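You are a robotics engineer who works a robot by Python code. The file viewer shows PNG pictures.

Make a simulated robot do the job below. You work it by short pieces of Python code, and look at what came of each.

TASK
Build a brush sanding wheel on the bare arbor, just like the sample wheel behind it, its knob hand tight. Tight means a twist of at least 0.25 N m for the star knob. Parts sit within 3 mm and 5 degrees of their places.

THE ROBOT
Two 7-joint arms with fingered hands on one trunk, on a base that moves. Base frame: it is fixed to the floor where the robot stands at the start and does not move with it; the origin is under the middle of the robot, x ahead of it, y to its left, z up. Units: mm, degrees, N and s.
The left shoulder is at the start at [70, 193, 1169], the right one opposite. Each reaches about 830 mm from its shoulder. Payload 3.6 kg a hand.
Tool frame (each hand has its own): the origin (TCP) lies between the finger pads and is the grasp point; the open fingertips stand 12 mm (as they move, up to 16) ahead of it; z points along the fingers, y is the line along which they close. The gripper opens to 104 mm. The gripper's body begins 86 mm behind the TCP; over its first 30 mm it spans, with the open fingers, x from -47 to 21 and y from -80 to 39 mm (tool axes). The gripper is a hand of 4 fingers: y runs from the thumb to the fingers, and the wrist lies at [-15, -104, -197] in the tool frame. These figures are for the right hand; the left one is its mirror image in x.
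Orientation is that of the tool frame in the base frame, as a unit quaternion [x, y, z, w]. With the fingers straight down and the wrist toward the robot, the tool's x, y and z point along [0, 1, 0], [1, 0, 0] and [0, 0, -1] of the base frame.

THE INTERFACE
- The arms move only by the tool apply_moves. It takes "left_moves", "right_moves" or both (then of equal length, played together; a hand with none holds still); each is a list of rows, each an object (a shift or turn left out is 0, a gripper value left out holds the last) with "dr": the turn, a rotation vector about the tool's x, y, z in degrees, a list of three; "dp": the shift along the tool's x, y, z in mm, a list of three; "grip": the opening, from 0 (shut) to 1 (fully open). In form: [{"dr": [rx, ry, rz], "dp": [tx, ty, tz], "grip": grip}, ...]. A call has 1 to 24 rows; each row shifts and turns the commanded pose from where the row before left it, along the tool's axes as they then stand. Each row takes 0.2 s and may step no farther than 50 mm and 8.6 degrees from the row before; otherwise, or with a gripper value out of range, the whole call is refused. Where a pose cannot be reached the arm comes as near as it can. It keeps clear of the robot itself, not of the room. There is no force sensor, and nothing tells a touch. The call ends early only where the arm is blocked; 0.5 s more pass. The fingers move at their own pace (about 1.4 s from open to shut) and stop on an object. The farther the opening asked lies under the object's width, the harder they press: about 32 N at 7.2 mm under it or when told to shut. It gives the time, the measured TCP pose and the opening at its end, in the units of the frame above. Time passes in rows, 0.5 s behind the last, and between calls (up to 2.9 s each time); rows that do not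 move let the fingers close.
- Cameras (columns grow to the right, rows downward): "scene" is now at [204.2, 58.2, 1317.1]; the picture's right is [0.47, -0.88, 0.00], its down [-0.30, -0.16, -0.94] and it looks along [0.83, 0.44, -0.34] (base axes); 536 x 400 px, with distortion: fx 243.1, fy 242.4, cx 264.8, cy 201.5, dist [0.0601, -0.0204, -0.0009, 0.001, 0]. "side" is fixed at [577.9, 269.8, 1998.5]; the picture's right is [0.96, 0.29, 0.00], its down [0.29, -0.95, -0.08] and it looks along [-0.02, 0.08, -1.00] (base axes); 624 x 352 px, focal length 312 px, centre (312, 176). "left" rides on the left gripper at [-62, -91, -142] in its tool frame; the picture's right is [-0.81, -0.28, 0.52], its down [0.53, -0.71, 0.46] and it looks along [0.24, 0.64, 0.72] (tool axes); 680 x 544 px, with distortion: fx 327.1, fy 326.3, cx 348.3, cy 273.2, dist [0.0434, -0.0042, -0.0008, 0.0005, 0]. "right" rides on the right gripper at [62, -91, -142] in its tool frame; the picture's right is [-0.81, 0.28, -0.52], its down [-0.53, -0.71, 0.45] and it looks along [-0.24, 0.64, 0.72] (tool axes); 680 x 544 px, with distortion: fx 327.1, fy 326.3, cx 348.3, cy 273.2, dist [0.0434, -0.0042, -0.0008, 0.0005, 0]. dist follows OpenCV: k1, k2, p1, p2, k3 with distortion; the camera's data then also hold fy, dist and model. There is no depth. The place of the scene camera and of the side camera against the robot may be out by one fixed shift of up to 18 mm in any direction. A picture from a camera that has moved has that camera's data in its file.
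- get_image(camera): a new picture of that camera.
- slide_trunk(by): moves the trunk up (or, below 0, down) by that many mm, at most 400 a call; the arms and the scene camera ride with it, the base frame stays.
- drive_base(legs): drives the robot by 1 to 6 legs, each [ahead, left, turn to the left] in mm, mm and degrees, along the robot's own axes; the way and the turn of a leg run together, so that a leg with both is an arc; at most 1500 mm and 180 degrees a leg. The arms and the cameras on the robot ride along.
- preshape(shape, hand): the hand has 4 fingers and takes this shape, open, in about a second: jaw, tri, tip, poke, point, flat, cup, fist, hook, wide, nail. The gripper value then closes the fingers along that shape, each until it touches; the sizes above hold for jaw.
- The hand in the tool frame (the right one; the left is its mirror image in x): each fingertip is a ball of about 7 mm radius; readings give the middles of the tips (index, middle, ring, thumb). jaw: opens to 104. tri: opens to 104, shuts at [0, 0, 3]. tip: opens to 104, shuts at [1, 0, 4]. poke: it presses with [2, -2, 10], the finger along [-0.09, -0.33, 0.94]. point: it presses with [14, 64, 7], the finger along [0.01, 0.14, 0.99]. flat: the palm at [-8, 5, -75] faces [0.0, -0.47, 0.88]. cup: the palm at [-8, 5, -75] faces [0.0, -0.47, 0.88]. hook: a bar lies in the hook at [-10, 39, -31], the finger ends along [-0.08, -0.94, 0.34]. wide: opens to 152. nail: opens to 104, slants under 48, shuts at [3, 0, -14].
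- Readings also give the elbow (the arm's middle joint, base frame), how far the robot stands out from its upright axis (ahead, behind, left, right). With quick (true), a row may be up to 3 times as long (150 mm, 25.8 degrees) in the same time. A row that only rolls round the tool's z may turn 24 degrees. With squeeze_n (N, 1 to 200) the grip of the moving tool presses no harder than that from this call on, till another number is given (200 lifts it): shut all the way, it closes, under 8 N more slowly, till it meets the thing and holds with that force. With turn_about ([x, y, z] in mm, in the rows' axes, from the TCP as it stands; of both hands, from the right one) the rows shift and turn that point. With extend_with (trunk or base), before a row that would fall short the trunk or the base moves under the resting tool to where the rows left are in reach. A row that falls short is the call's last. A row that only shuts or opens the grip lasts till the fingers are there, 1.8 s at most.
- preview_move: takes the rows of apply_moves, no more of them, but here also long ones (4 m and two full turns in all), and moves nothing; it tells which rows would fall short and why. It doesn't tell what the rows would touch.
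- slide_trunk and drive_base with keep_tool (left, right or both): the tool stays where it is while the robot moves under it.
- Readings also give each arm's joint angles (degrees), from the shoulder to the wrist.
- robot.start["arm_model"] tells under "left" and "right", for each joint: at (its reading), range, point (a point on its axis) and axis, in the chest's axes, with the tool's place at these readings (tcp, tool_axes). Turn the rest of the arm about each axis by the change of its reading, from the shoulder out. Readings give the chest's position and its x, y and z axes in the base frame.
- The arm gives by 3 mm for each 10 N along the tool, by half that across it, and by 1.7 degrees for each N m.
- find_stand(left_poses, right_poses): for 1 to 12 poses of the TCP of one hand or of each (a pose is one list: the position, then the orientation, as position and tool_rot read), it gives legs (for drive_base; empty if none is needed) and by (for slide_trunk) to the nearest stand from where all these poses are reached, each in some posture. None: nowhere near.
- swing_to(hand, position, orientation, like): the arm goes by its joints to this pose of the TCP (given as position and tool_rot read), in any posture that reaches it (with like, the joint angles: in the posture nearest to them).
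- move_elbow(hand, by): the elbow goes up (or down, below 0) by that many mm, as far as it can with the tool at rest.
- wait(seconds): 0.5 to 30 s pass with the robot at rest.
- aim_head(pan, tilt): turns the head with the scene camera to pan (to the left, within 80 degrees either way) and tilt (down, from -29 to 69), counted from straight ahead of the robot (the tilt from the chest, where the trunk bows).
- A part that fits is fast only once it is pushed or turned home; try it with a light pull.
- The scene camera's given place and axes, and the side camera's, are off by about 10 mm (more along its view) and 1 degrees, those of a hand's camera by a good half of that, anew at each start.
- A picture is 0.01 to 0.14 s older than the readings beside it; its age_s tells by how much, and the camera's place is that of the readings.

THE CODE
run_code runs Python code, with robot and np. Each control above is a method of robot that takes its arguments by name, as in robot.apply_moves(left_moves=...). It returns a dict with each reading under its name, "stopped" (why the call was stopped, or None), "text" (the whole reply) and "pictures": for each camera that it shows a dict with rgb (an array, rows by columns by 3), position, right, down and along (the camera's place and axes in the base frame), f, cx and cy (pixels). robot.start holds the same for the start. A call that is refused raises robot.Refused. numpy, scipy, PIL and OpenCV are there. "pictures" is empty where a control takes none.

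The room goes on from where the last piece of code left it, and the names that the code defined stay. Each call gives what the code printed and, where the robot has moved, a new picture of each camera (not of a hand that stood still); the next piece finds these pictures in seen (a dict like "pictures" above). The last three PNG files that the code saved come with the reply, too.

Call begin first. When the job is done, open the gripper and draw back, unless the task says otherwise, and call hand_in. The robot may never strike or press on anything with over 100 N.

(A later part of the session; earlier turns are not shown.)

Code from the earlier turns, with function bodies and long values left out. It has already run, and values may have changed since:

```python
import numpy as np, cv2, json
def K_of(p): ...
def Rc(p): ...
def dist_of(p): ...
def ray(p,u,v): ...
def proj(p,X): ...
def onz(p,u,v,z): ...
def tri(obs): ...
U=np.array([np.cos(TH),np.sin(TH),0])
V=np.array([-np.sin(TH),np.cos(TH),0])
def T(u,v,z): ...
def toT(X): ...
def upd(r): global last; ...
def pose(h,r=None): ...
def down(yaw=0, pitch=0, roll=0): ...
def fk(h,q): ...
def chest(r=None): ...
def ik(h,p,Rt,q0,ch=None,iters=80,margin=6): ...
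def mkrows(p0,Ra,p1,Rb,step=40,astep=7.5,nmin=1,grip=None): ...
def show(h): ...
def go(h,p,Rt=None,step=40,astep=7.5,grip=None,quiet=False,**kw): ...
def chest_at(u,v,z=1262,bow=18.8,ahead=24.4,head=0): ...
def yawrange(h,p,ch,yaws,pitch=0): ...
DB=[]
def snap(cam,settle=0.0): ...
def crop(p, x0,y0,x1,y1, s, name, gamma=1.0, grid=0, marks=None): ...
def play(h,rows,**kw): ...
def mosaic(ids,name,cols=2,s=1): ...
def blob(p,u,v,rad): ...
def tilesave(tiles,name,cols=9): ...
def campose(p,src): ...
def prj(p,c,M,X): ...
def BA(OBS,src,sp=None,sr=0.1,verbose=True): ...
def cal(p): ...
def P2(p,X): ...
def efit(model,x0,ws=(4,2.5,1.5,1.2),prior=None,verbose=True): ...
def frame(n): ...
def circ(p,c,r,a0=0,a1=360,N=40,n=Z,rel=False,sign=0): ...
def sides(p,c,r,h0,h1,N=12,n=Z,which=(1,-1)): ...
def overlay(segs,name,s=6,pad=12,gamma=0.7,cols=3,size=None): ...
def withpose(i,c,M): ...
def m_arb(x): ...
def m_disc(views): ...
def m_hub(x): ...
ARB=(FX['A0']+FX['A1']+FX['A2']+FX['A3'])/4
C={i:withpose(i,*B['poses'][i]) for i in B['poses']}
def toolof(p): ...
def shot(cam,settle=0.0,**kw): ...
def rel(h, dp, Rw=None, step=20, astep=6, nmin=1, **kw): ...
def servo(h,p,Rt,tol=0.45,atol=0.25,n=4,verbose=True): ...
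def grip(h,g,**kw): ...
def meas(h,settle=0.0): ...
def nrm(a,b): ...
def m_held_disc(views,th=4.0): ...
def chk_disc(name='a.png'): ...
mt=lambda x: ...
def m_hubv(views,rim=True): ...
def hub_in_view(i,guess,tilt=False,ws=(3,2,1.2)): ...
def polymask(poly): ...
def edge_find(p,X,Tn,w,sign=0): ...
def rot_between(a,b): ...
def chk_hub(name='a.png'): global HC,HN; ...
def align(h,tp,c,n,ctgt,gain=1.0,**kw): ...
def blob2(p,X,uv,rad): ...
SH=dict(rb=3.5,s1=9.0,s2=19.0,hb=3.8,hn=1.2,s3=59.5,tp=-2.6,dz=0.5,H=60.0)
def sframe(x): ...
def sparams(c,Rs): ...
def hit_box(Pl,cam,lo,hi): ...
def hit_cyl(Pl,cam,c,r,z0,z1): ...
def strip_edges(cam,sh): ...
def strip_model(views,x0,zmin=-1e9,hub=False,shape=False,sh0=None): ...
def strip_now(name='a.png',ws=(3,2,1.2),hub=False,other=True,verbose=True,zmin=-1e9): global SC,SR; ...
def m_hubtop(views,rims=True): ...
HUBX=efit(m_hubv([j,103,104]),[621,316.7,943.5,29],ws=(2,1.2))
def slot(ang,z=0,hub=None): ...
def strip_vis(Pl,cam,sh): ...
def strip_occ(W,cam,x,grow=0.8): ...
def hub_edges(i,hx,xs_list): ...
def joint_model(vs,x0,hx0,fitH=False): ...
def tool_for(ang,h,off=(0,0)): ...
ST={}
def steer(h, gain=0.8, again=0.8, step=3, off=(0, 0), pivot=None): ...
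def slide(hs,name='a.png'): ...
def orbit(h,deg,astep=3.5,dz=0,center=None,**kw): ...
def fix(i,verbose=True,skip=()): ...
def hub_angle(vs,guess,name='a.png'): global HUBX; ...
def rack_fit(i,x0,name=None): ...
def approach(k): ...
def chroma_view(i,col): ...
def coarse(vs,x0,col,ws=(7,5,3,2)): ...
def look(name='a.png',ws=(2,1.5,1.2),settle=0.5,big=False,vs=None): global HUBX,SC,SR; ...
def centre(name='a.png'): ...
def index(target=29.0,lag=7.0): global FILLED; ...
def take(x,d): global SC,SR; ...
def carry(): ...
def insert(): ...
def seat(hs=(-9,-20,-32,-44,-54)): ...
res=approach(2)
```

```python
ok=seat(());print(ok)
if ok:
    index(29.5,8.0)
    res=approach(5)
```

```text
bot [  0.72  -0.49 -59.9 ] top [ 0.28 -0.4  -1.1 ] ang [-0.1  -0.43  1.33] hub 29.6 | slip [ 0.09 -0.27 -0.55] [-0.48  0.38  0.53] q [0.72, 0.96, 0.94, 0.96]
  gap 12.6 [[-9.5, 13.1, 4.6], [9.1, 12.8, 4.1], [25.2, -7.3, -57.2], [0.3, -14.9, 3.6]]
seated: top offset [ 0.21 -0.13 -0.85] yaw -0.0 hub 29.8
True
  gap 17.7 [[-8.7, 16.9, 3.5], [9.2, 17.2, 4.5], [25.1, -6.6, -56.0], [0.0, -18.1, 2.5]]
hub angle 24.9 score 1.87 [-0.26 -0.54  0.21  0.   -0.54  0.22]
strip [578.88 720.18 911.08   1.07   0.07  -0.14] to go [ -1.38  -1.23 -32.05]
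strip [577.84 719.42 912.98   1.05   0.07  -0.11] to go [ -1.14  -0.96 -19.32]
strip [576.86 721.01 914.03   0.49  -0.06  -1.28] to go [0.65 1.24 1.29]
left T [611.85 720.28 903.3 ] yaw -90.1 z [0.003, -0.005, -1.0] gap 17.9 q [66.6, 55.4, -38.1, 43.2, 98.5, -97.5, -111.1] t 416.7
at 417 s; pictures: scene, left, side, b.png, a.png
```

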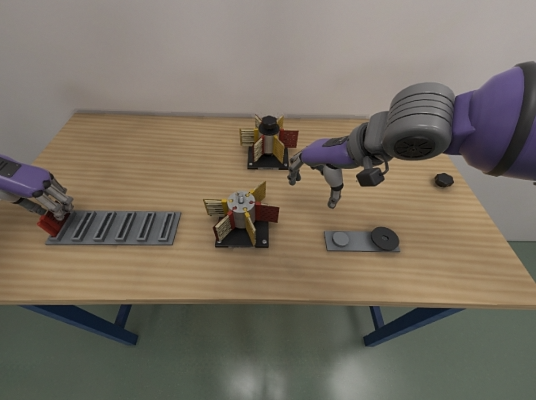

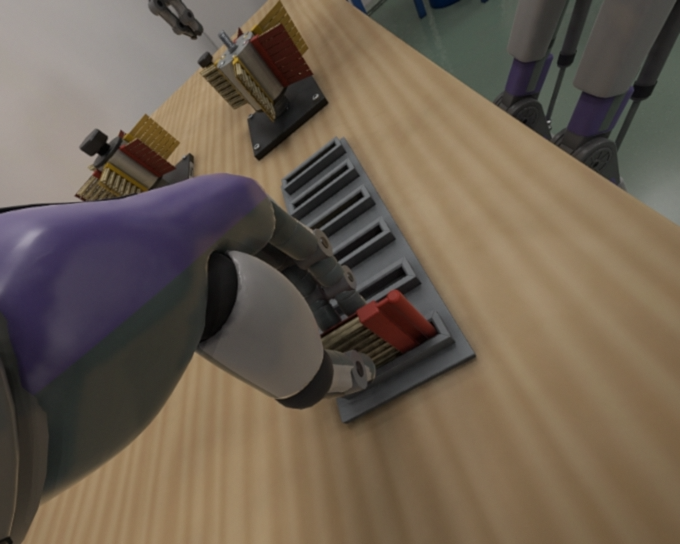

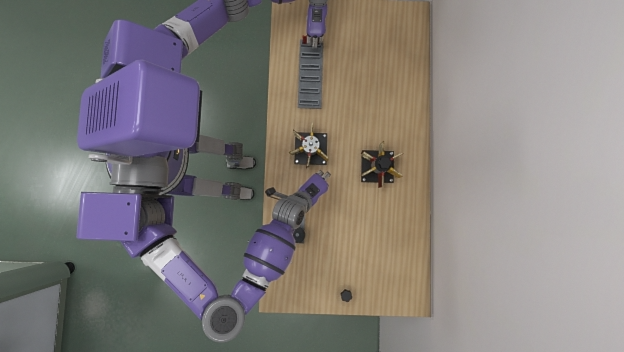

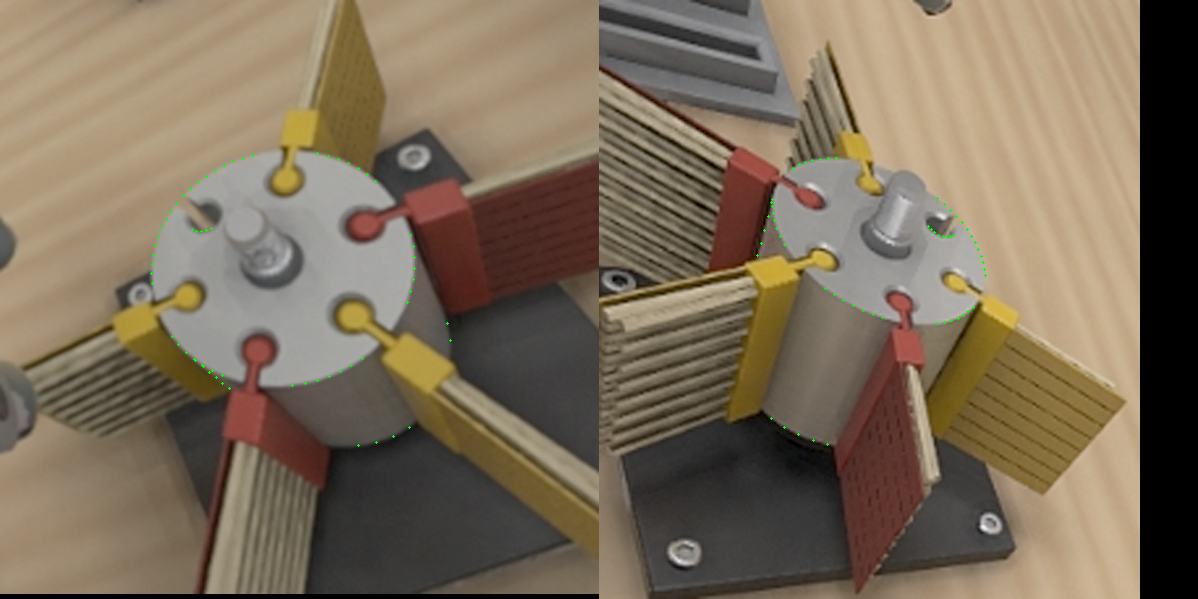

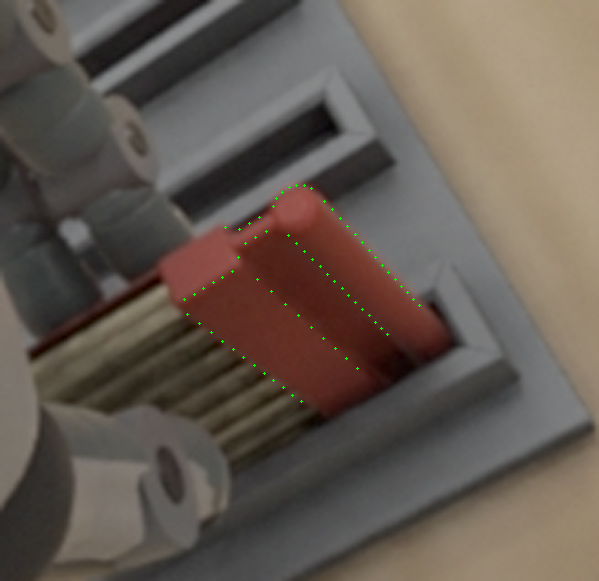

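```python
COL='r';take(*res);carry()
```

```text
gap 2.3 [[-9.5, 8.9, 4.2], [9.1, 9.1, 4.1], [25.8, -7.0, -60.6], [0.1, -7.1, 2.8]]
bot [-0.16  0.77 10.35] top [-0.76 -1.31 69.11] ang [ 2.04 -0.54 -2.34] hub 24.7 | slip [ 0.13 -0.45 -0.57] [ 1.71 -0.27 -2.94] q [0.84, 0.96, 0.74, 0.92]
at 429 s; pictures: scene, left, side, a.png
```

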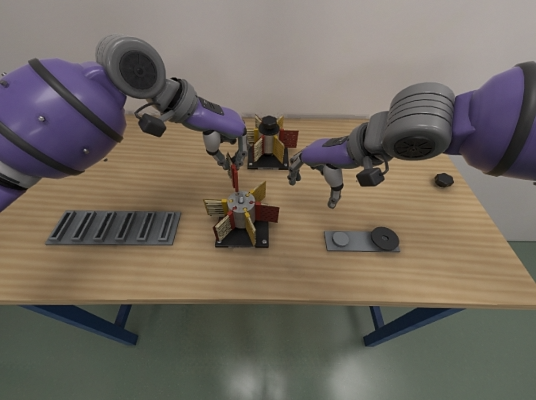

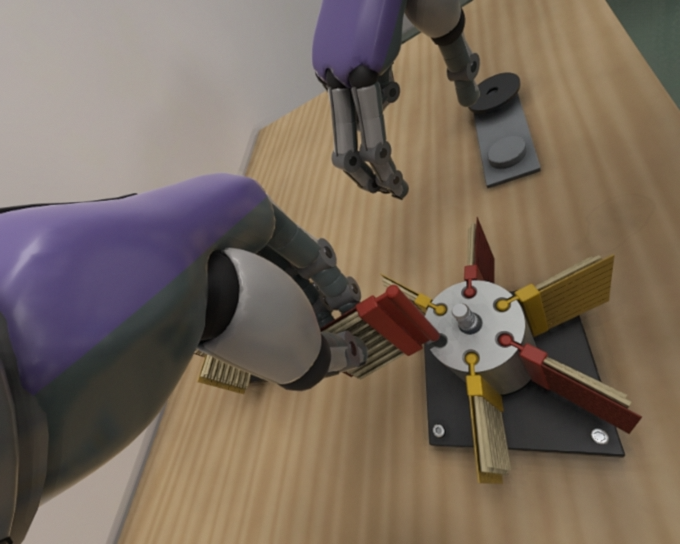

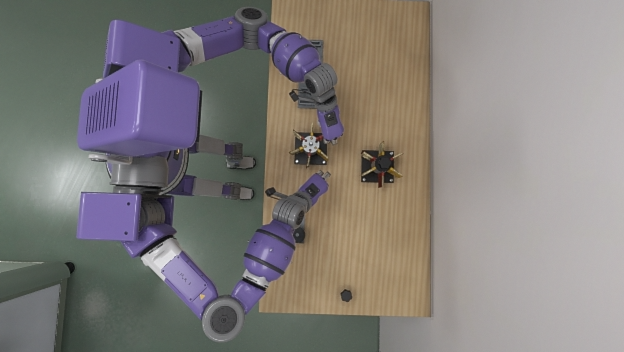

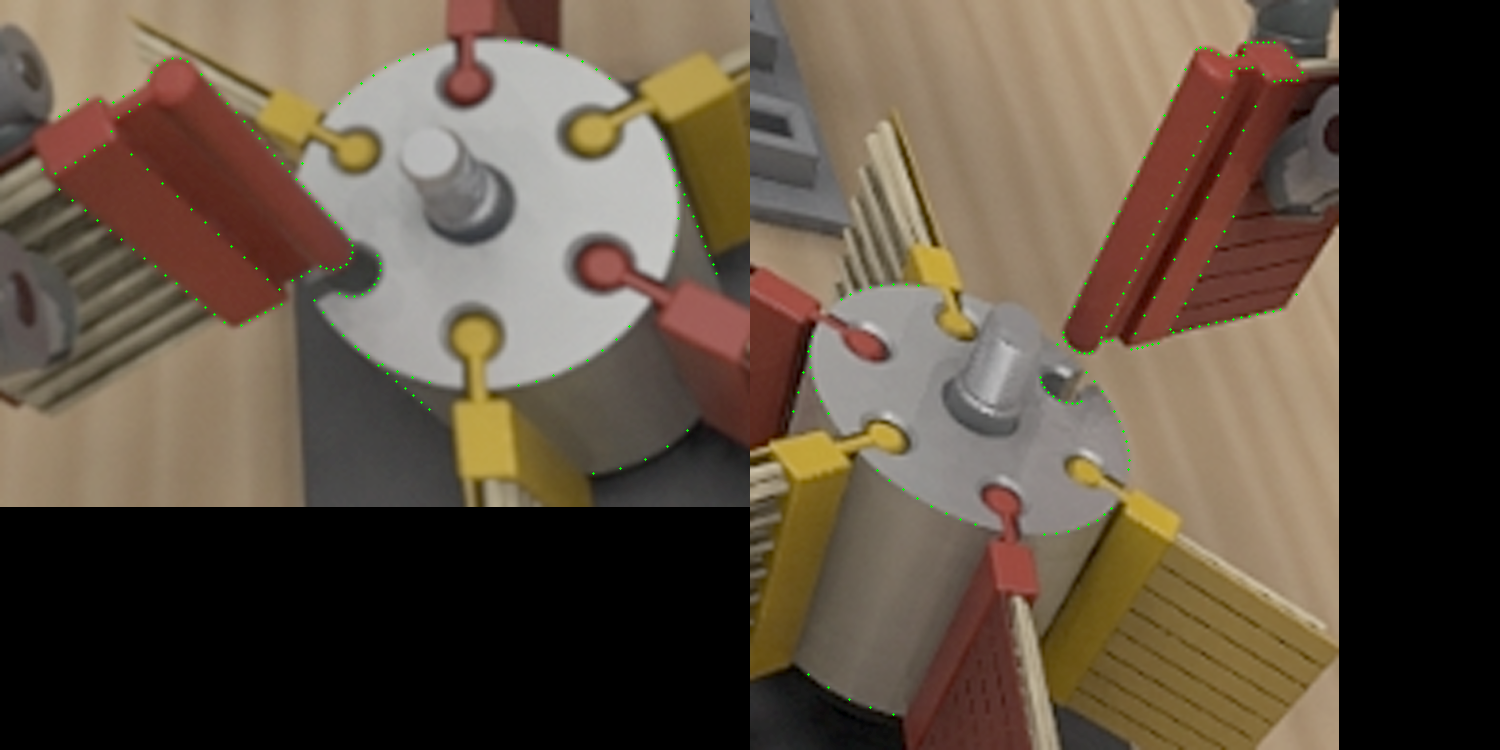

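```python
print(insert())
```

```text
bot [0.58 0.68 7.7 ] top [ 0.66  0.61 66.5 ] ang [ 0.08  0.08 -0.23] hub 24.7 | slip [0.07 0.09 0.13] [ 0.16  0.04 -0.06] q [0.76, 0.96, 0.74, 0.95]
bot [0.15 0.75 3.56] top [ 0.58  0.76 62.36] ang [-0.01  0.42 -0.24] hub 24.8 | slip [ 0.32 -0.24 -0.18] [-0.26  0.41  0.03] q [0.71, 0.95, 0.77, 0.95]
bot [ 0.39 -0.21  3.3 ] top [ 0.37  0.32 62.1 ] ang [-0.52 -0.03 -1.03] hub 25.0 | slip [-0.02 -0.9  -0.18] [-0.21 -0.03 -1.09] q [0.62, 0.95, 0.77, 0.93]
bot [-0.33  0.87  3.13] top [ 0.02  0.77 61.93] ang [ 0.1   0.33 -0.46] hub 25.0 | slip [-0.02 -0.07 -0.05] [-0.08  0.04  0.11] q [0.62, 0.96, 0.76, 0.95]
bot [-0.18 -0.64  1.81] top [-0.45 -0.54 60.61] ang [-0.1  -0.26 -0.  ] hub 25.0 | slip [-0.    0.1   0.15] [ 0.1  -0.04 -0.05] q [0.62, 0.96, 0.73, 0.95]
bot [ 0.81 -0.76  2.57] top [-0.06  0.55 61.35] ang [-1.28 -0.84  0.87] hub 24.8 | slip [-0.14 -0.04  0.26] [-1.23 -0.62  0.7 ] q [0.66, 0.95, 0.78, 0.93]
bot [ 0.44 -0.99  1.77] top [ 0.33 -0.51 60.57] ang [-0.46 -0.1   0.27] hub 25.0 | slip [0.04 0.11 0.15] [0.08 0.06 0.11] q [0.84, 0.95, 0.72, 0.95]
bot [ 0.86 -0.4   1.18] top [ 0.03 -0.38 59.97] ang [-0.01 -0.81  0.36] hub 24.9 | slip [-0.24  0.2   0.65] [ 0.27 -1.07  0.38] q [0.76, 0.96, 0.77, 0.95]
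not centred
False
at 438 s; pictures: scene, left, side, a.png
```

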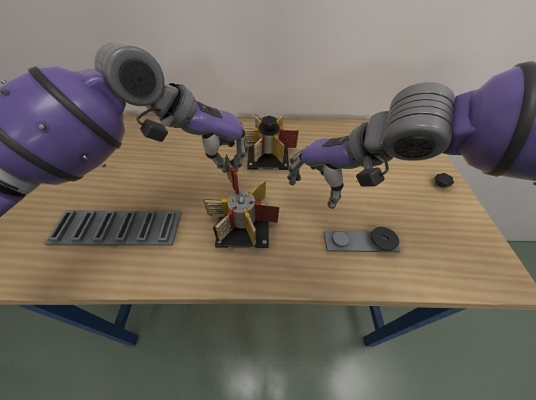

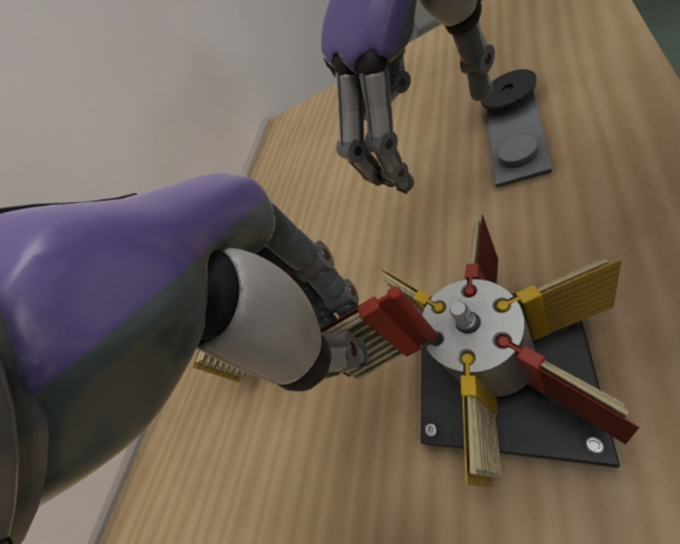

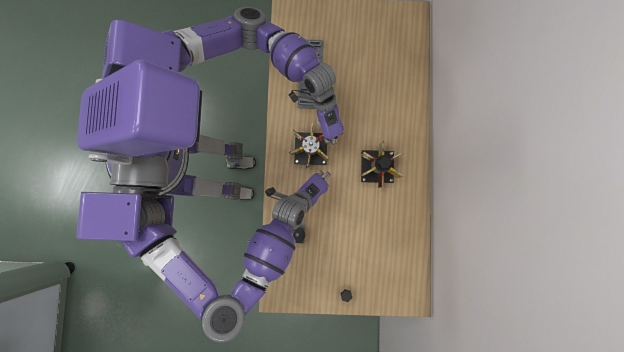

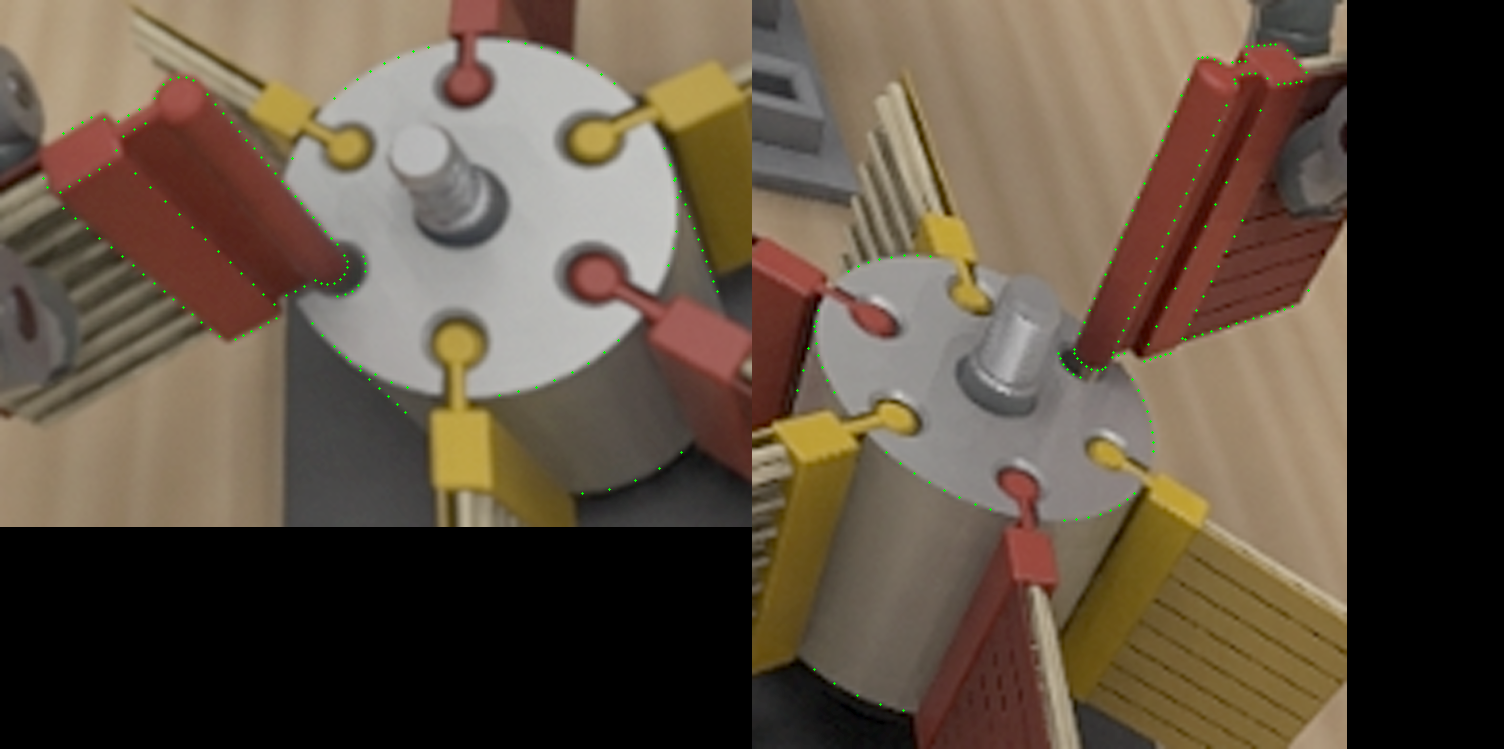

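```python
for k in range(8):
    look()
    if np.abs(ST['b'][:2]).max()<0.65 and np.abs(ST['ang']).max()<1.2: 
        rel('left',[0,0,-3-ST['b'][2]],step=1.5);look('a.png')
        if ST['b'][2]<-1.5: print(seat())
        break
    steer(2.5,0.5,0.3)
```

```text
bot [ 0.33 -0.17  3.51] top [-0.3  -0.46 62.3 ] ang [ 0.28 -0.61  0.34] hub 24.9 | slip [-0.1  -0.09 -0.15] [-0.02 -0.09 -0.04] q [0.78, 0.95, 0.77, 0.95]
bot [-0.63  0.57 -2.94] top [-1.41  0.46 55.86] ang [ 0.09 -0.76  1.17] hub 24.4 | slip [-0.17  0.22  0.31] [-0.04 -0.24  0.35] q [0.8, 0.94, 0.72, 0.94]
bot [ 0.16 -0.18 -8.74] top [-0.6  -0.27 50.05] ang [ 0.09 -0.74 -0.74] hub 25.7 | slip [-0.18 -0.14 -0.2 ] [-0.07 -0.07 -0.17] q [0.84, 0.94, 0.72, 0.93]
bot [ -1.06  -0.14 -20.64] top [-0.82  0.44 38.15] ang [-0.57  0.22 -1.52] hub 25.2 | slip [-0.15 -1.17 -0.11] [-0.43  0.36 -1.24] q [0.76, 0.95, 0.8, 0.94]
bot [ -0.35   0.02 -31.59] top [ 0.37  0.02 27.21] ang [-0.01  0.71 -1.86] hub 25.6 | slip [ 0.16 -0.22 -0.53] [ 0.06  0.68 -0.51] q [0.65, 0.97, 0.79, 0.94]
bot [ -1.03  -0.33 -42.96] top [-0.5   0.55 15.83] ang [-0.86  0.51 -0.19] hub 25.6 | slip [-0.75  0.09  0.08] [-0.71 -0.11  0.65] q [0.77, 0.97, 0.85, 0.94]
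bot [ -1.04  -0.56 -54.67] top [-0.04 -0.28  4.12] ang [-0.28  0.98 -0.89] hub 25.5 | slip [ 0.26 -0.58 -0.3 ] [ 0.11  0.71 -0.76] q [0.82, 0.97, 0.79, 0.94]
bot [ -1.23  -0.59 -59.62] top [ 0.17 -0.29 -0.83] ang [-0.29  1.37  0.31] hub 25.7 | slip [-0.1   0.72 -0.48] [-0.03  0.46  1.32] q [0.74, 0.97, 0.81, 0.95]
  gap 11.6 [[-8.9, 13.9, 3.6], [8.0, 13.9, 3.8], [25.0, -7.1, -57.1], [0.5, -14.3, 3.0]]
seated: top offset [-0.45  0.26 -1.15] yaw -2.0 hub 25.7
True
at 453 s; pictures: scene, left, side, a.png, b.png
```

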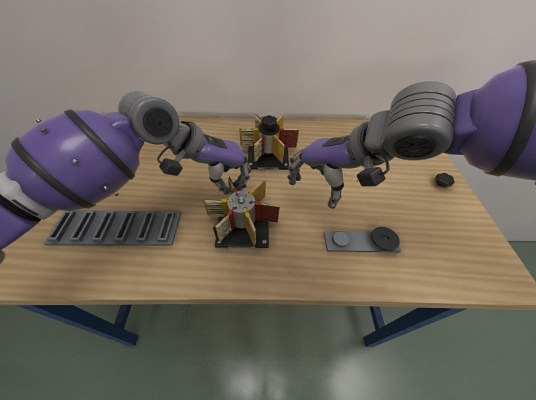

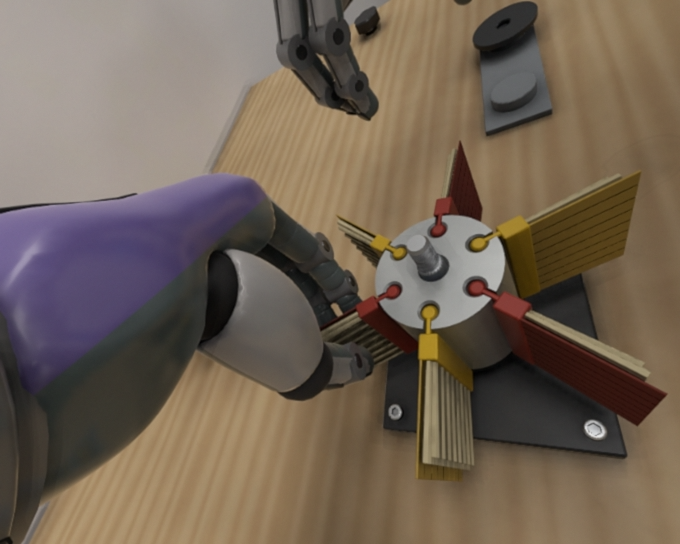

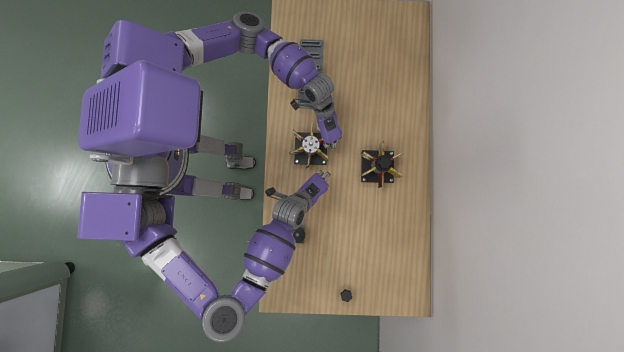

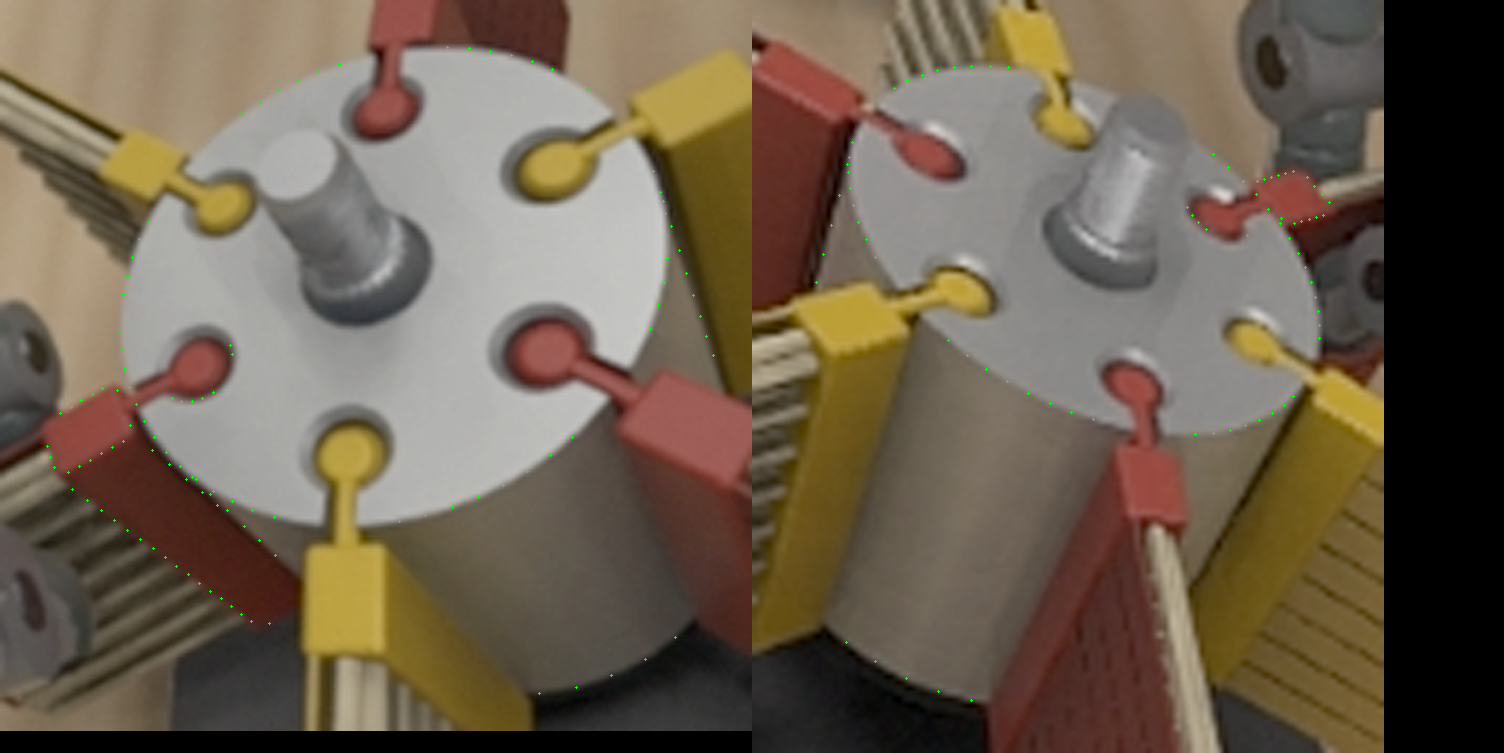

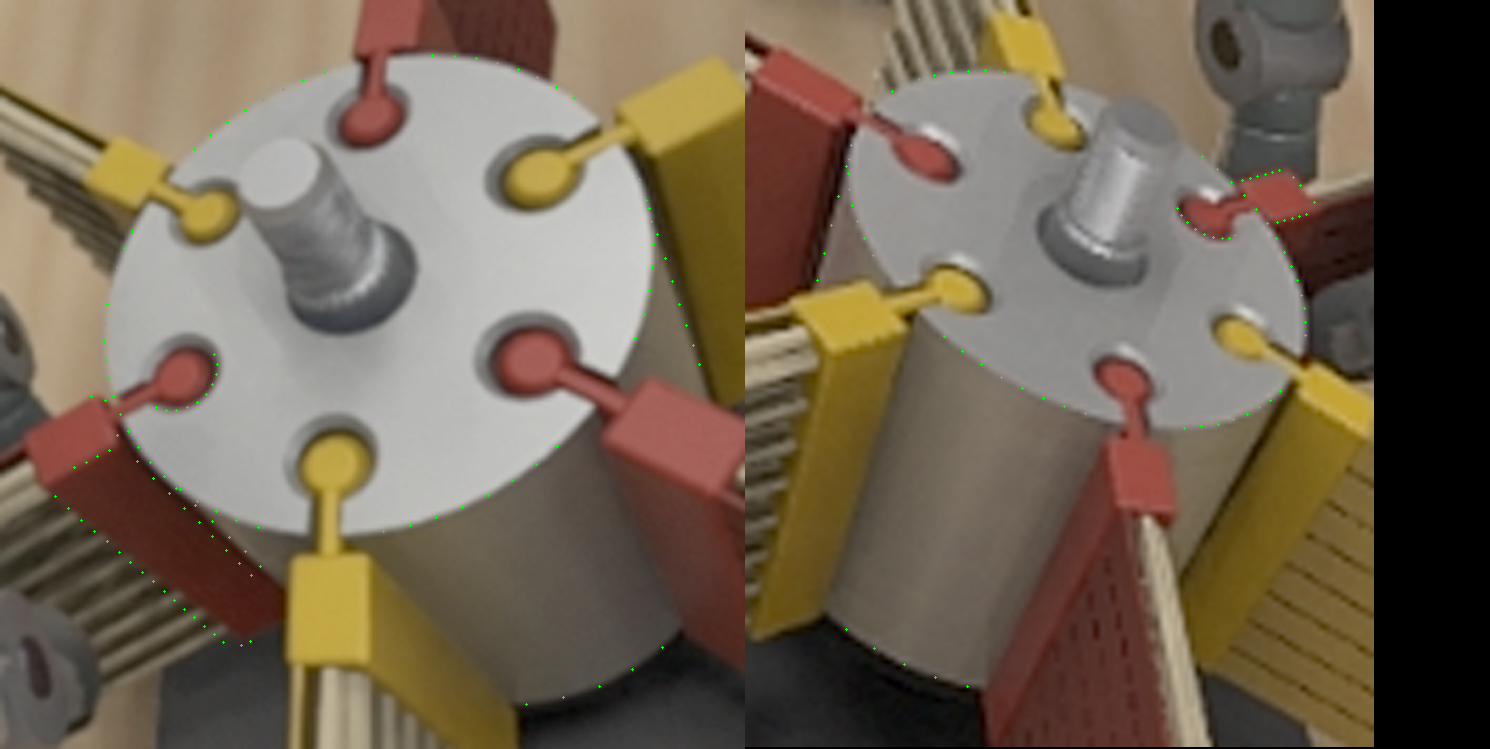

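```python
SMP=T(871.2,258.3,0)
def wheel_model(views,center,xs,ztop_cover=None):
    # outlines of six strips (xs: 6 x 6 params) with mutual hiding
    vis={}
    for i in views:
        cam=C[i]['position']
        for k in range(6):
            c,Rs=sframe(xs[k]);cl=Rs.inv().apply(cam-c);Pl,Tl=strip_edges(cl,SH);W=c+Rs.apply(Pl)
            e=0.15;H=SH['H'];sh=SH
            occ=hit_box(Pl,cl,[sh['s1']+e,-sh['hb']+e,-H+e],[sh['s2']-e,sh['hb']-e,-e])|hit_box(Pl,cl,[sh['s2']-1,sh['tp']+e,-H+1.5],[55,3.4,-1.5])|hit_box(Pl,cl,[sh['s2']-1,sh['tp']-0.01,-H+sh['dz']+e],[sh['s3']-e,sh['tp']+0.01,-sh['dz']-e])
            occ|=hit_cyl(W,cam,center[:2],29.5,879,ztop_cover or 941.5)|hit_cyl(W,cam,center[:2],6.5,940,965.5)|(Pl[:,0]<8.5)&(Pl[:,2]<-1)
            if ztop_cover: occ|=hit_cyl(W,cam,center[:2],21,955,985)
            for q in range(6):
                if q!=k: occ|=strip_occ(W,cam,xs[q],1.2)
            uv=P2(C[i],W);v=~occ&(uv[:,0]>3)&(uv[:,0]<676)&(uv[:,1]>3)&(uv[:,1]<540)
            mk=C[i].get('mask')
            if mk is None: mk=MK_RO if DB[i]['cam']=='right' else MK_LW
            v&=mk[np.clip(uv[:,1].astype(int),0,543),np.clip(uv[:,0].astype(int),0,679)]==0
            vis[i,k]=v
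    def one(k):
        def m(x):
            c,Rs=sframe(x);out=[]
            for i in views:
                if vis[i,k].sum()<2: continue
                Pl,Tl=strip_edges(Rs.inv().apply(C[i]['position']-c),SH);out.append((C[i],c+Rs.apply(Pl[vis[i,k]]),Rs.apply(Tl[vis[i,k]])))
            return out
        return m
    return [one(k) for k in range(6)]
MK_RO=polymask([(340,280),(350,240),(385,205),(420,185),(440,165),(680,170),(680,544),(290,544),(292,425),(325,380),(358,345),(372,300)])
MK_LW=polymask([(0,150),(270,170),(335,225),(370,290),(365,330),(385,370),(410,470),(400,500),(0,544)])
def wheel_fit(views,center,ang0,cover=None,name='a.png',ws=(4,2.5,1.5,1.2),yaw0=None,size=520,cols=3):
    cu,cv_=toT(center)[:2]
    xs=np.array([[cu+21.1*np.cos(np.radians(ang0+60*k)),cv_+21.1*np.sin(np.radians(ang0+60*k)),943.1,ang0+60*k+(0 if yaw0 is None else yaw0[k]),0,0] for k in range(6)])
    x00=xs.copy()
    for w in (ws[:2],ws[2:]):
        ms=wheel_model(views,center,xs,cover)
        xs=np.array([efit(ms[k],xs[k],ws=w,prior=[.4,.4,.4,4,.5,.5],verbose=False) for k in range(6)])
    for k in range(6):
        c,Rs=sframe(xs[k]);b=toT(c+Rs.apply([8,0,-30]))[:2]-[cu,cv_];t=toT(c+Rs.apply([60,0,-30]))[:2]-[cu,cv_]
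        print(k,'root angle %.1f r %.1f'%(np.degrees(np.arctan2(b[1],b[0]))%360,np.hypot(*b)),'direction %.1f'%xs[k][3],'tip angle %.1f'%(np.degrees(np.arctan2(t[1],t[0]))%360),'top z %.1f'%xs[k][2],'tilt',xs[k][4:])
    if name: overlay(sum([ms[k](xs[k]) for k in range(6)],[]),name,size=size,cols=cols)
    return xs
for i in (3,4,6,11,12,24,25,26,141): fix(i,False)
xs_s=wheel_fit([4,6,11,12,24,141],SMP,30.4,948.5,'a.png')
```

```text
0 root angle 30.4 r 29.8 direction 30.7 tip angle 30.6 top z 942.9 tilt [ 1.42 -1.38]
1 root angle 89.1 r 28.7 direction 90.8 tip angle 90.2 top z 942.7 tilt [-0.39  0.53]
2 root angle 150.4 r 30.1 direction 153.3 tip angle 152.2 top z 943.4 tilt [-0.09 -0.17]
3 root angle 211.8 r 27.1 direction 210.3 tip angle 210.8 top z 941.2 tilt [-2.65 -1.06]
4 root angle 268.1 r 28.5 direction 271.8 tip angle 270.5 top z 943.2 tilt [-1.12  0.37]
5 root angle 333.0 r 29.1 direction 328.7 tip angle 330.3 top z 942.6 tilt [ 0.37 -0.83]
at 453 s; pictures: a.png
```

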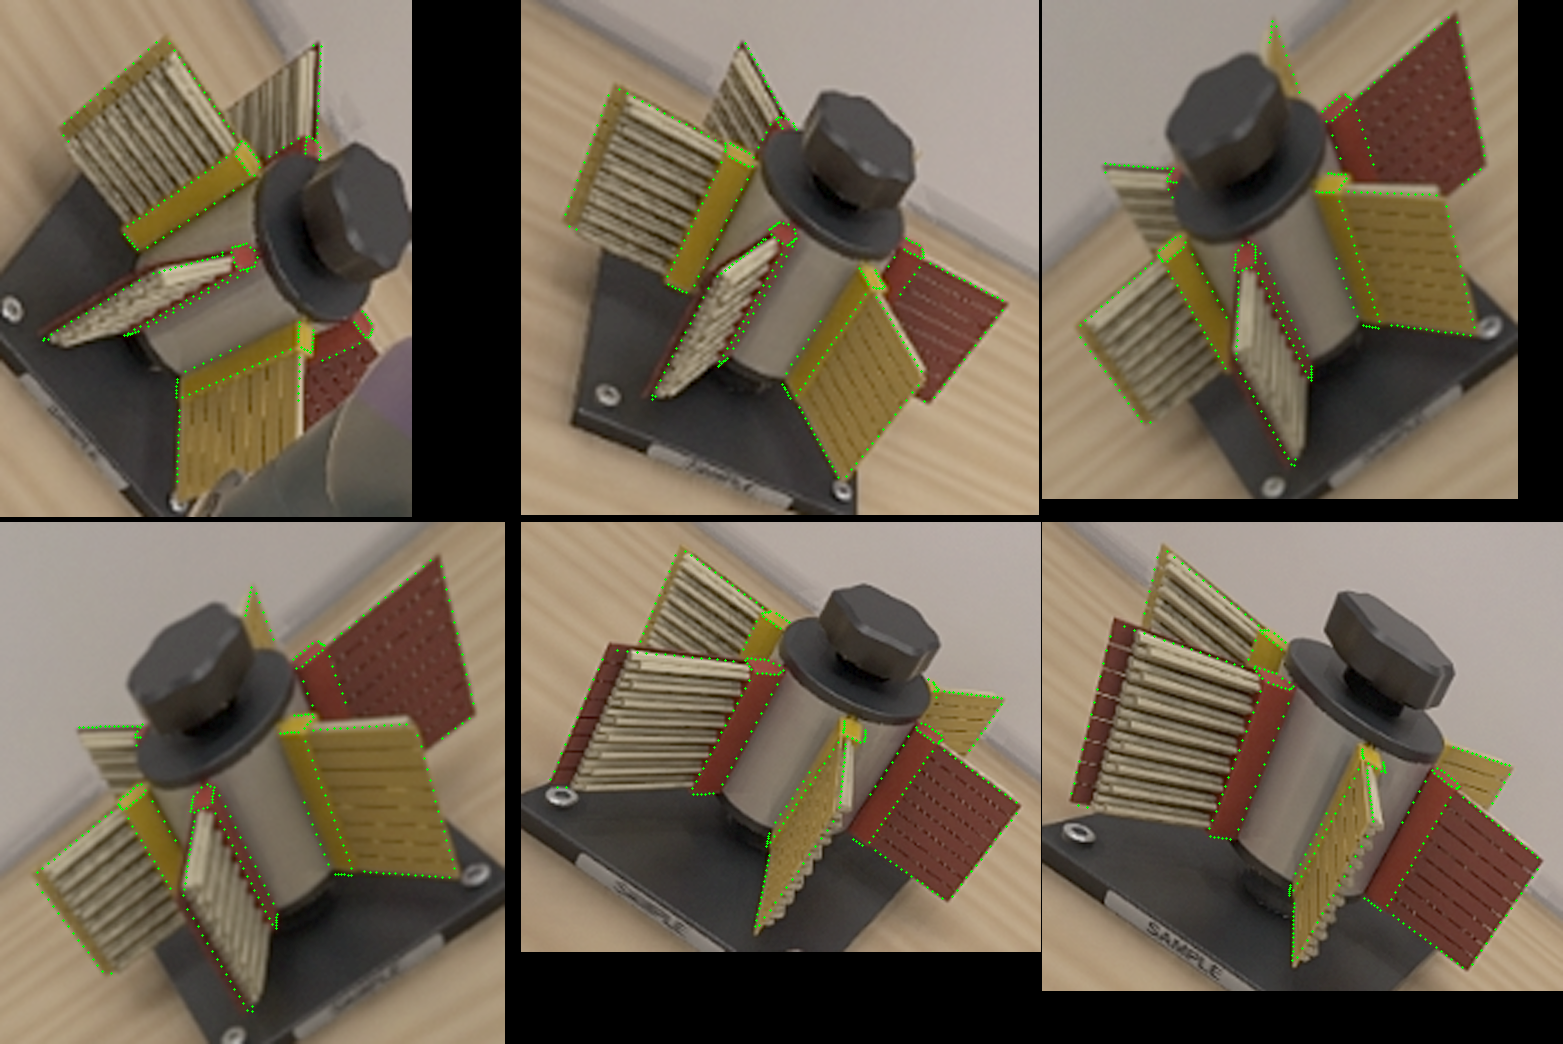

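```python
i,j=len(DB)-2,len(DB)-1
xs_m=wheel_fit([i,j],ARB,HUBX[3],None,'a.png',ws=(7,4,2,1.2),yaw0=[-1,3,3,3,3,3],size=800,cols=2)
print('hub',HUBX, 'yaw in slot',[round(xs_m[k][3]-HUBX[3]-60*k,1) for k in range(6)])
```

```text
0 root angle 24.4 r 28.4 direction 28.8 tip angle 27.2 top z 943.5 tilt [-0.66  0.95]
1 root angle 85.4 r 28.3 direction 91.6 tip angle 89.4 top z 943.7 tilt [-1.27  1.5 ]
2 root angle 145.7 r 28.9 direction 146.4 tip angle 146.2 top z 943.8 tilt [0.15 1.05]
3 root angle 204.1 r 28.9 direction 206.0 tip angle 205.3 top z 943.7 tilt [-0.01  1.73]
4 root angle 264.9 r 28.2 direction 263.8 tip angle 264.2 top z 944.1 tilt [-0.69  1.29]
5 root angle 323.5 r 28.7 direction 323.3 tip angle 323.4 top z 943.1 tilt [-1.44  1.59]
hub [620.95 317.03 944.08  25.68] yaw in slot [np.float64(3.1), np.float64(5.9), np.float64(0.8), np.float64(0.3), np.float64(-1.8), np.float64(-2.4)]
at 453 s; pictures: a.png
```

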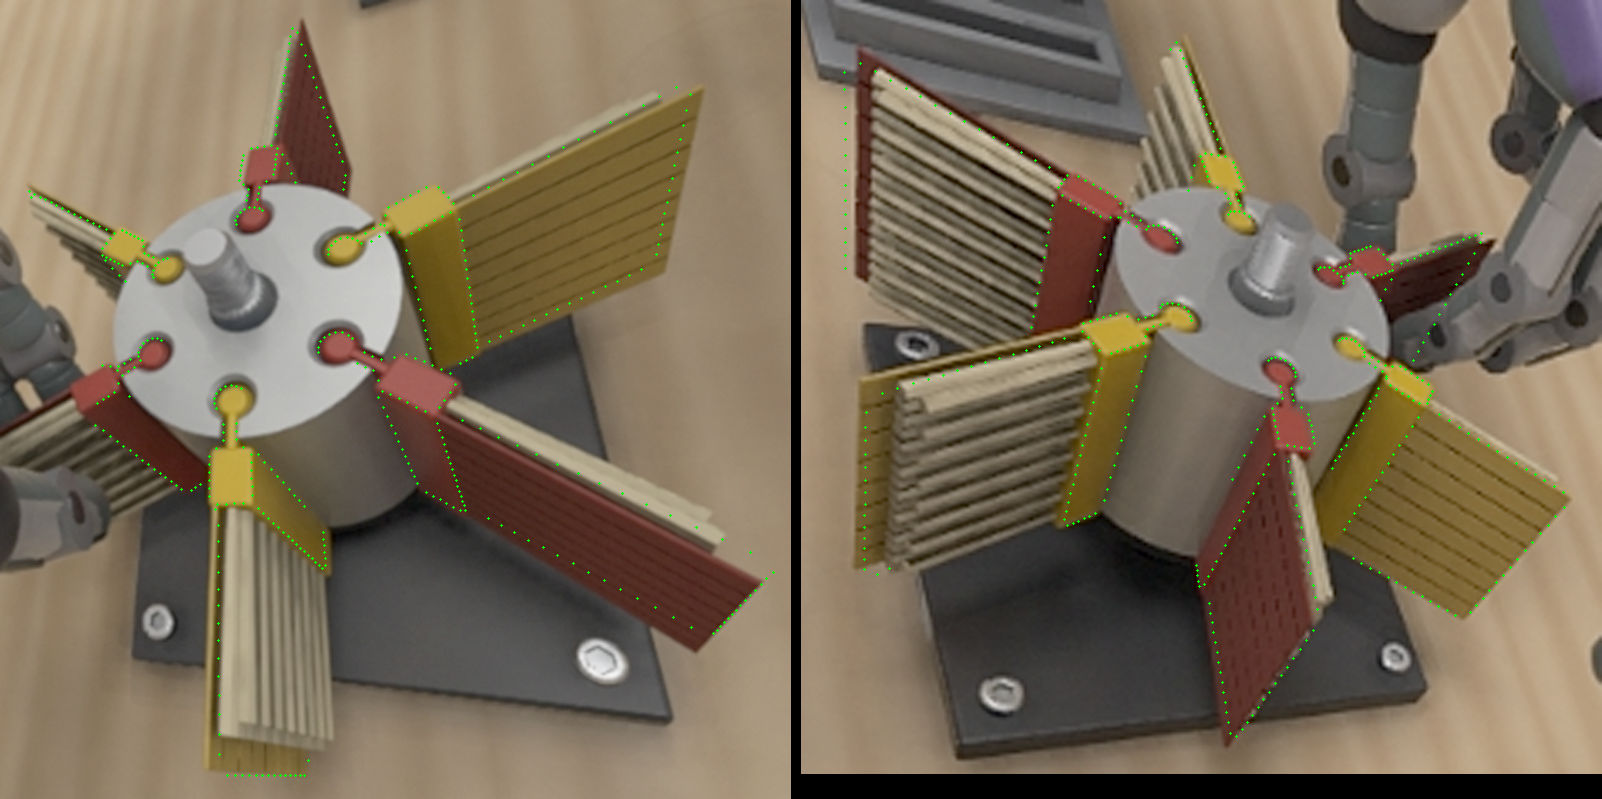

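```python
orbit('left',11,astep=1.5)
FILLED=[]
def hub_angle2(vs,g,name='b.png'):
    # all slots filled: use the chamfer rings of the holes
    def m(x):
        out=[];c=T(*HUBX[:3])
        for q,i in enumerate(vs):
            p=C[i];o=T(*x[1+3*q:4+3*q]);segs=[circ(p,c,29,N=72)]
            for k in range(6):
                t=np.radians(x[0]+60*k);segs+=[circ(p,c+21.1*(np.cos(t)*U+np.sin(t)*V),4.55,N=14)]
            W=np.vstack([s[1] for s in segs]);Tw=np.vstack([s[2] for s in segs])
            out.append((p,W[keep[q]]+o,Tw[keep[q]]) if keep else (p,W,Tw))
        return out
    keep=[];x0=np.r_[g,np.zeros(3*len(vs))];full=m(x0)
    for s in full:
        W=s[1];d=toT(W)[:,:2]-HUBX[:2];r=np.hypot(*d.T);a=(np.degrees(np.arctan2(d[:,1],d[:,0]))-g+30)%60-30
        keep.append(~((r>22)&(np.abs(a)<12))&~hit_cyl(W,s[0]['position'],ARB[:2],6.8,944.5,965.5))
    x=efit(m,x0,ws=(2,1.2,1.0),prior=[5]+[0.35]*(3*len(vs)),verbose=False)
    if name: overlay(m(x),name,size=700)
    HUBX[3]=x[0];print('hub angle %.1f'%x[0],x[1:]);return x[0]
i=shot('left',0.5,verbose=False);j=shot('right',verbose=False)
hub_angle2([i,j],29.5)
```

```text
hub angle 30.6 [-0.21 -0.14 -0.13  0.16 -0.16  0.05]
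at 456 s; pictures: scene, left, side, b.png
```

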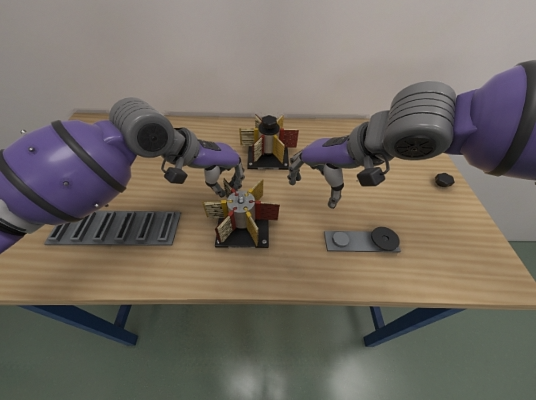

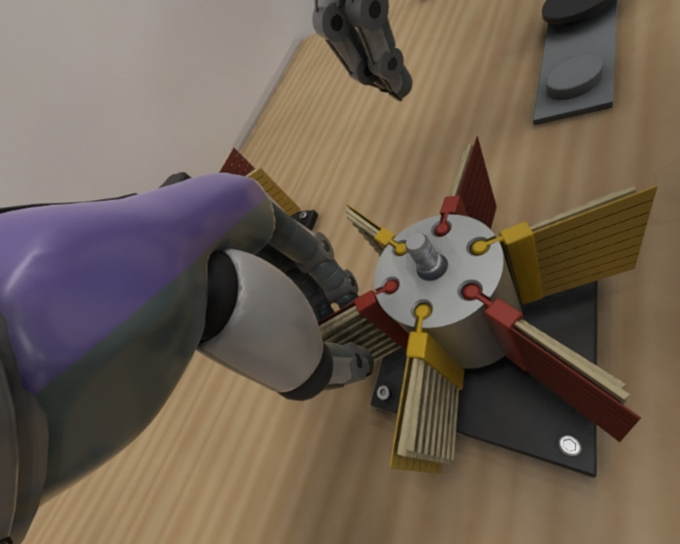

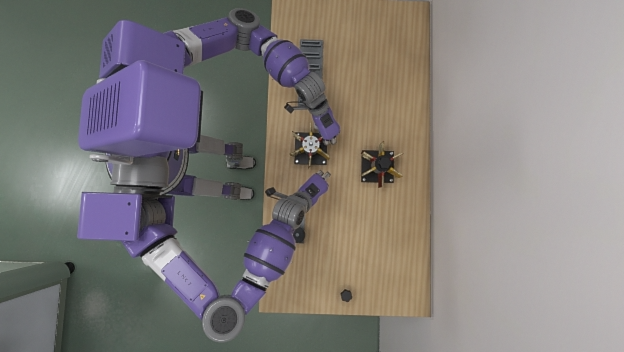

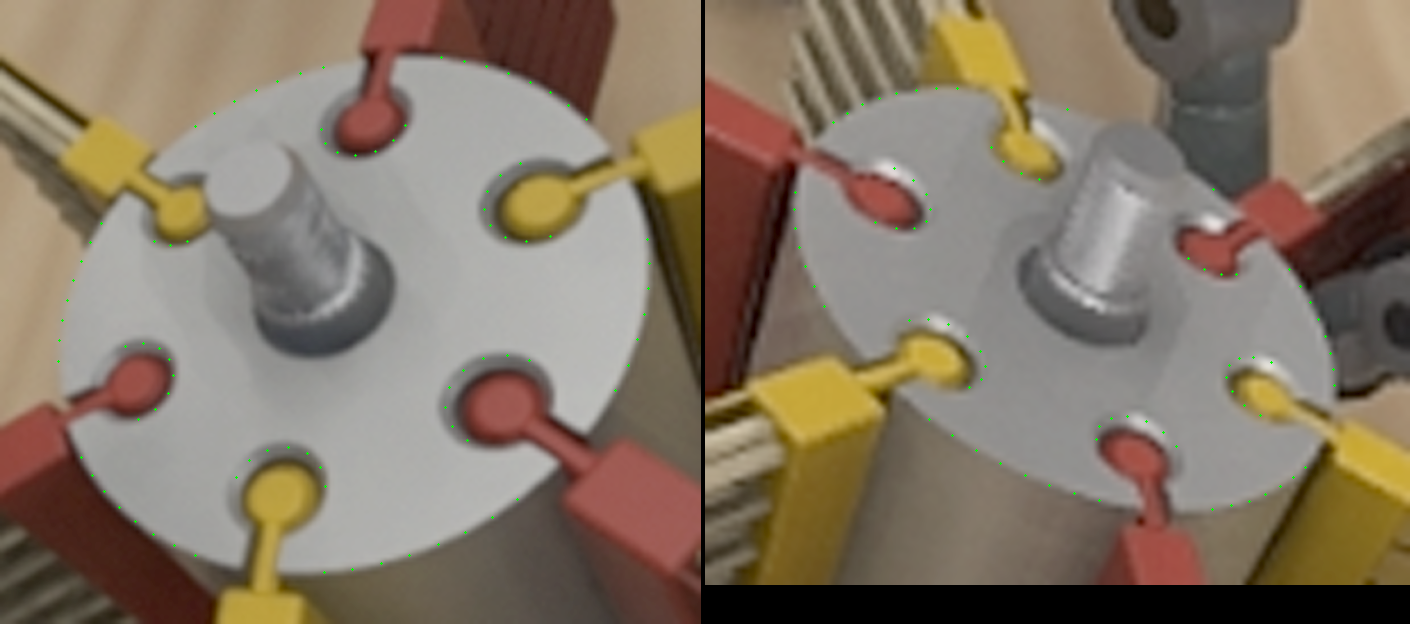

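```python
orbit('left',-3,astep=1.5)
grip('left',0.22)
rel('left',[0,0,70],step=10)
go('left',T(670,480,1010),down(-82,3),step=20,astep=5)
D2=T(583.35,-1.3,869.3)
go('right',T(583.3,-1.3,960),down(0),step=20,astep=5,grip=0.74)
go('right',D2+[0,0,25],down(0),step=12)
i=shot('right',0.5)
def disc_fit1(i,c0,mask=None,name='a.png'):
    C[i]['mask']=mask
    m=lambda x:[circ(C[i],T(*x),29,95,265,24,rel=True),circ(C[i],T(*x)-[0,0,4],29,-80,80,24,rel=True),circ(C[i],T(*x),6.4,-75,75,8,rel=True)]
    x=efit(m,toT(c0),ws=(3,2,1.2),prior=[3,3,0.4]);overlay(m(x),name,size=600,pad=30);return T(*x)
MK_R74=polymask([(345,270),(350,240),(385,205),(420,185),(440,165),(680,170),(680,544),(300,544),(300,405),(325,374),(358,345),(372,300),(365,285)])
c=disc_fit1(i,D2,MK_R74);tp,tR=toolof(C[i]);print(toT(c-tp))
```

```text
gap 21.3 [[-9.2, 18.0, 4.5], [8.4, 18.4, 4.1], [24.6, -6.6, -56.3], [0.4, -19.1, 2.8]]
left T [ 673.09  477.62 1013.2 ] yaw -82.5 z [0.006, -0.057, -0.998] gap 21.3 q [71.2, 49.0, -40.2, 85.1, 98.2, -84.2, -57.4] t 460.4
   err [ 3.09 -2.38  3.2 ] 0.53 deg
right T [581.98   0.96 956.6 ] yaw 0.1 z [0.003, 0.002, -1.0] gap 77.1 q [102.2, 77.8, -106.0, 133.1, -143.3, 58.6, -107.3] t 463.1
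   err [-1.32  2.26 -3.4 ] 0.24 deg
right T [580.44  -2.03 897.  ] yaw 0.1 z [0.0, 0.003, -1.0] gap 77.1 q [93.1, 74.4, -108.4, 127.3, -155.4, 53.0, -100.3] t 464.7
   err [-2.91 -0.73  2.7 ] 0.18 deg
fix 319 right ['S3'] [-0.01 -0.02 -0.04 -0.01  0.01 -0.  ] res 0.0
fit [583.56  -2.01 869.4 ] n 41 mad 0.06
[  2.5    1.22 -26.98]
at 465 s; pictures: scene, right, left, side, a.png
```

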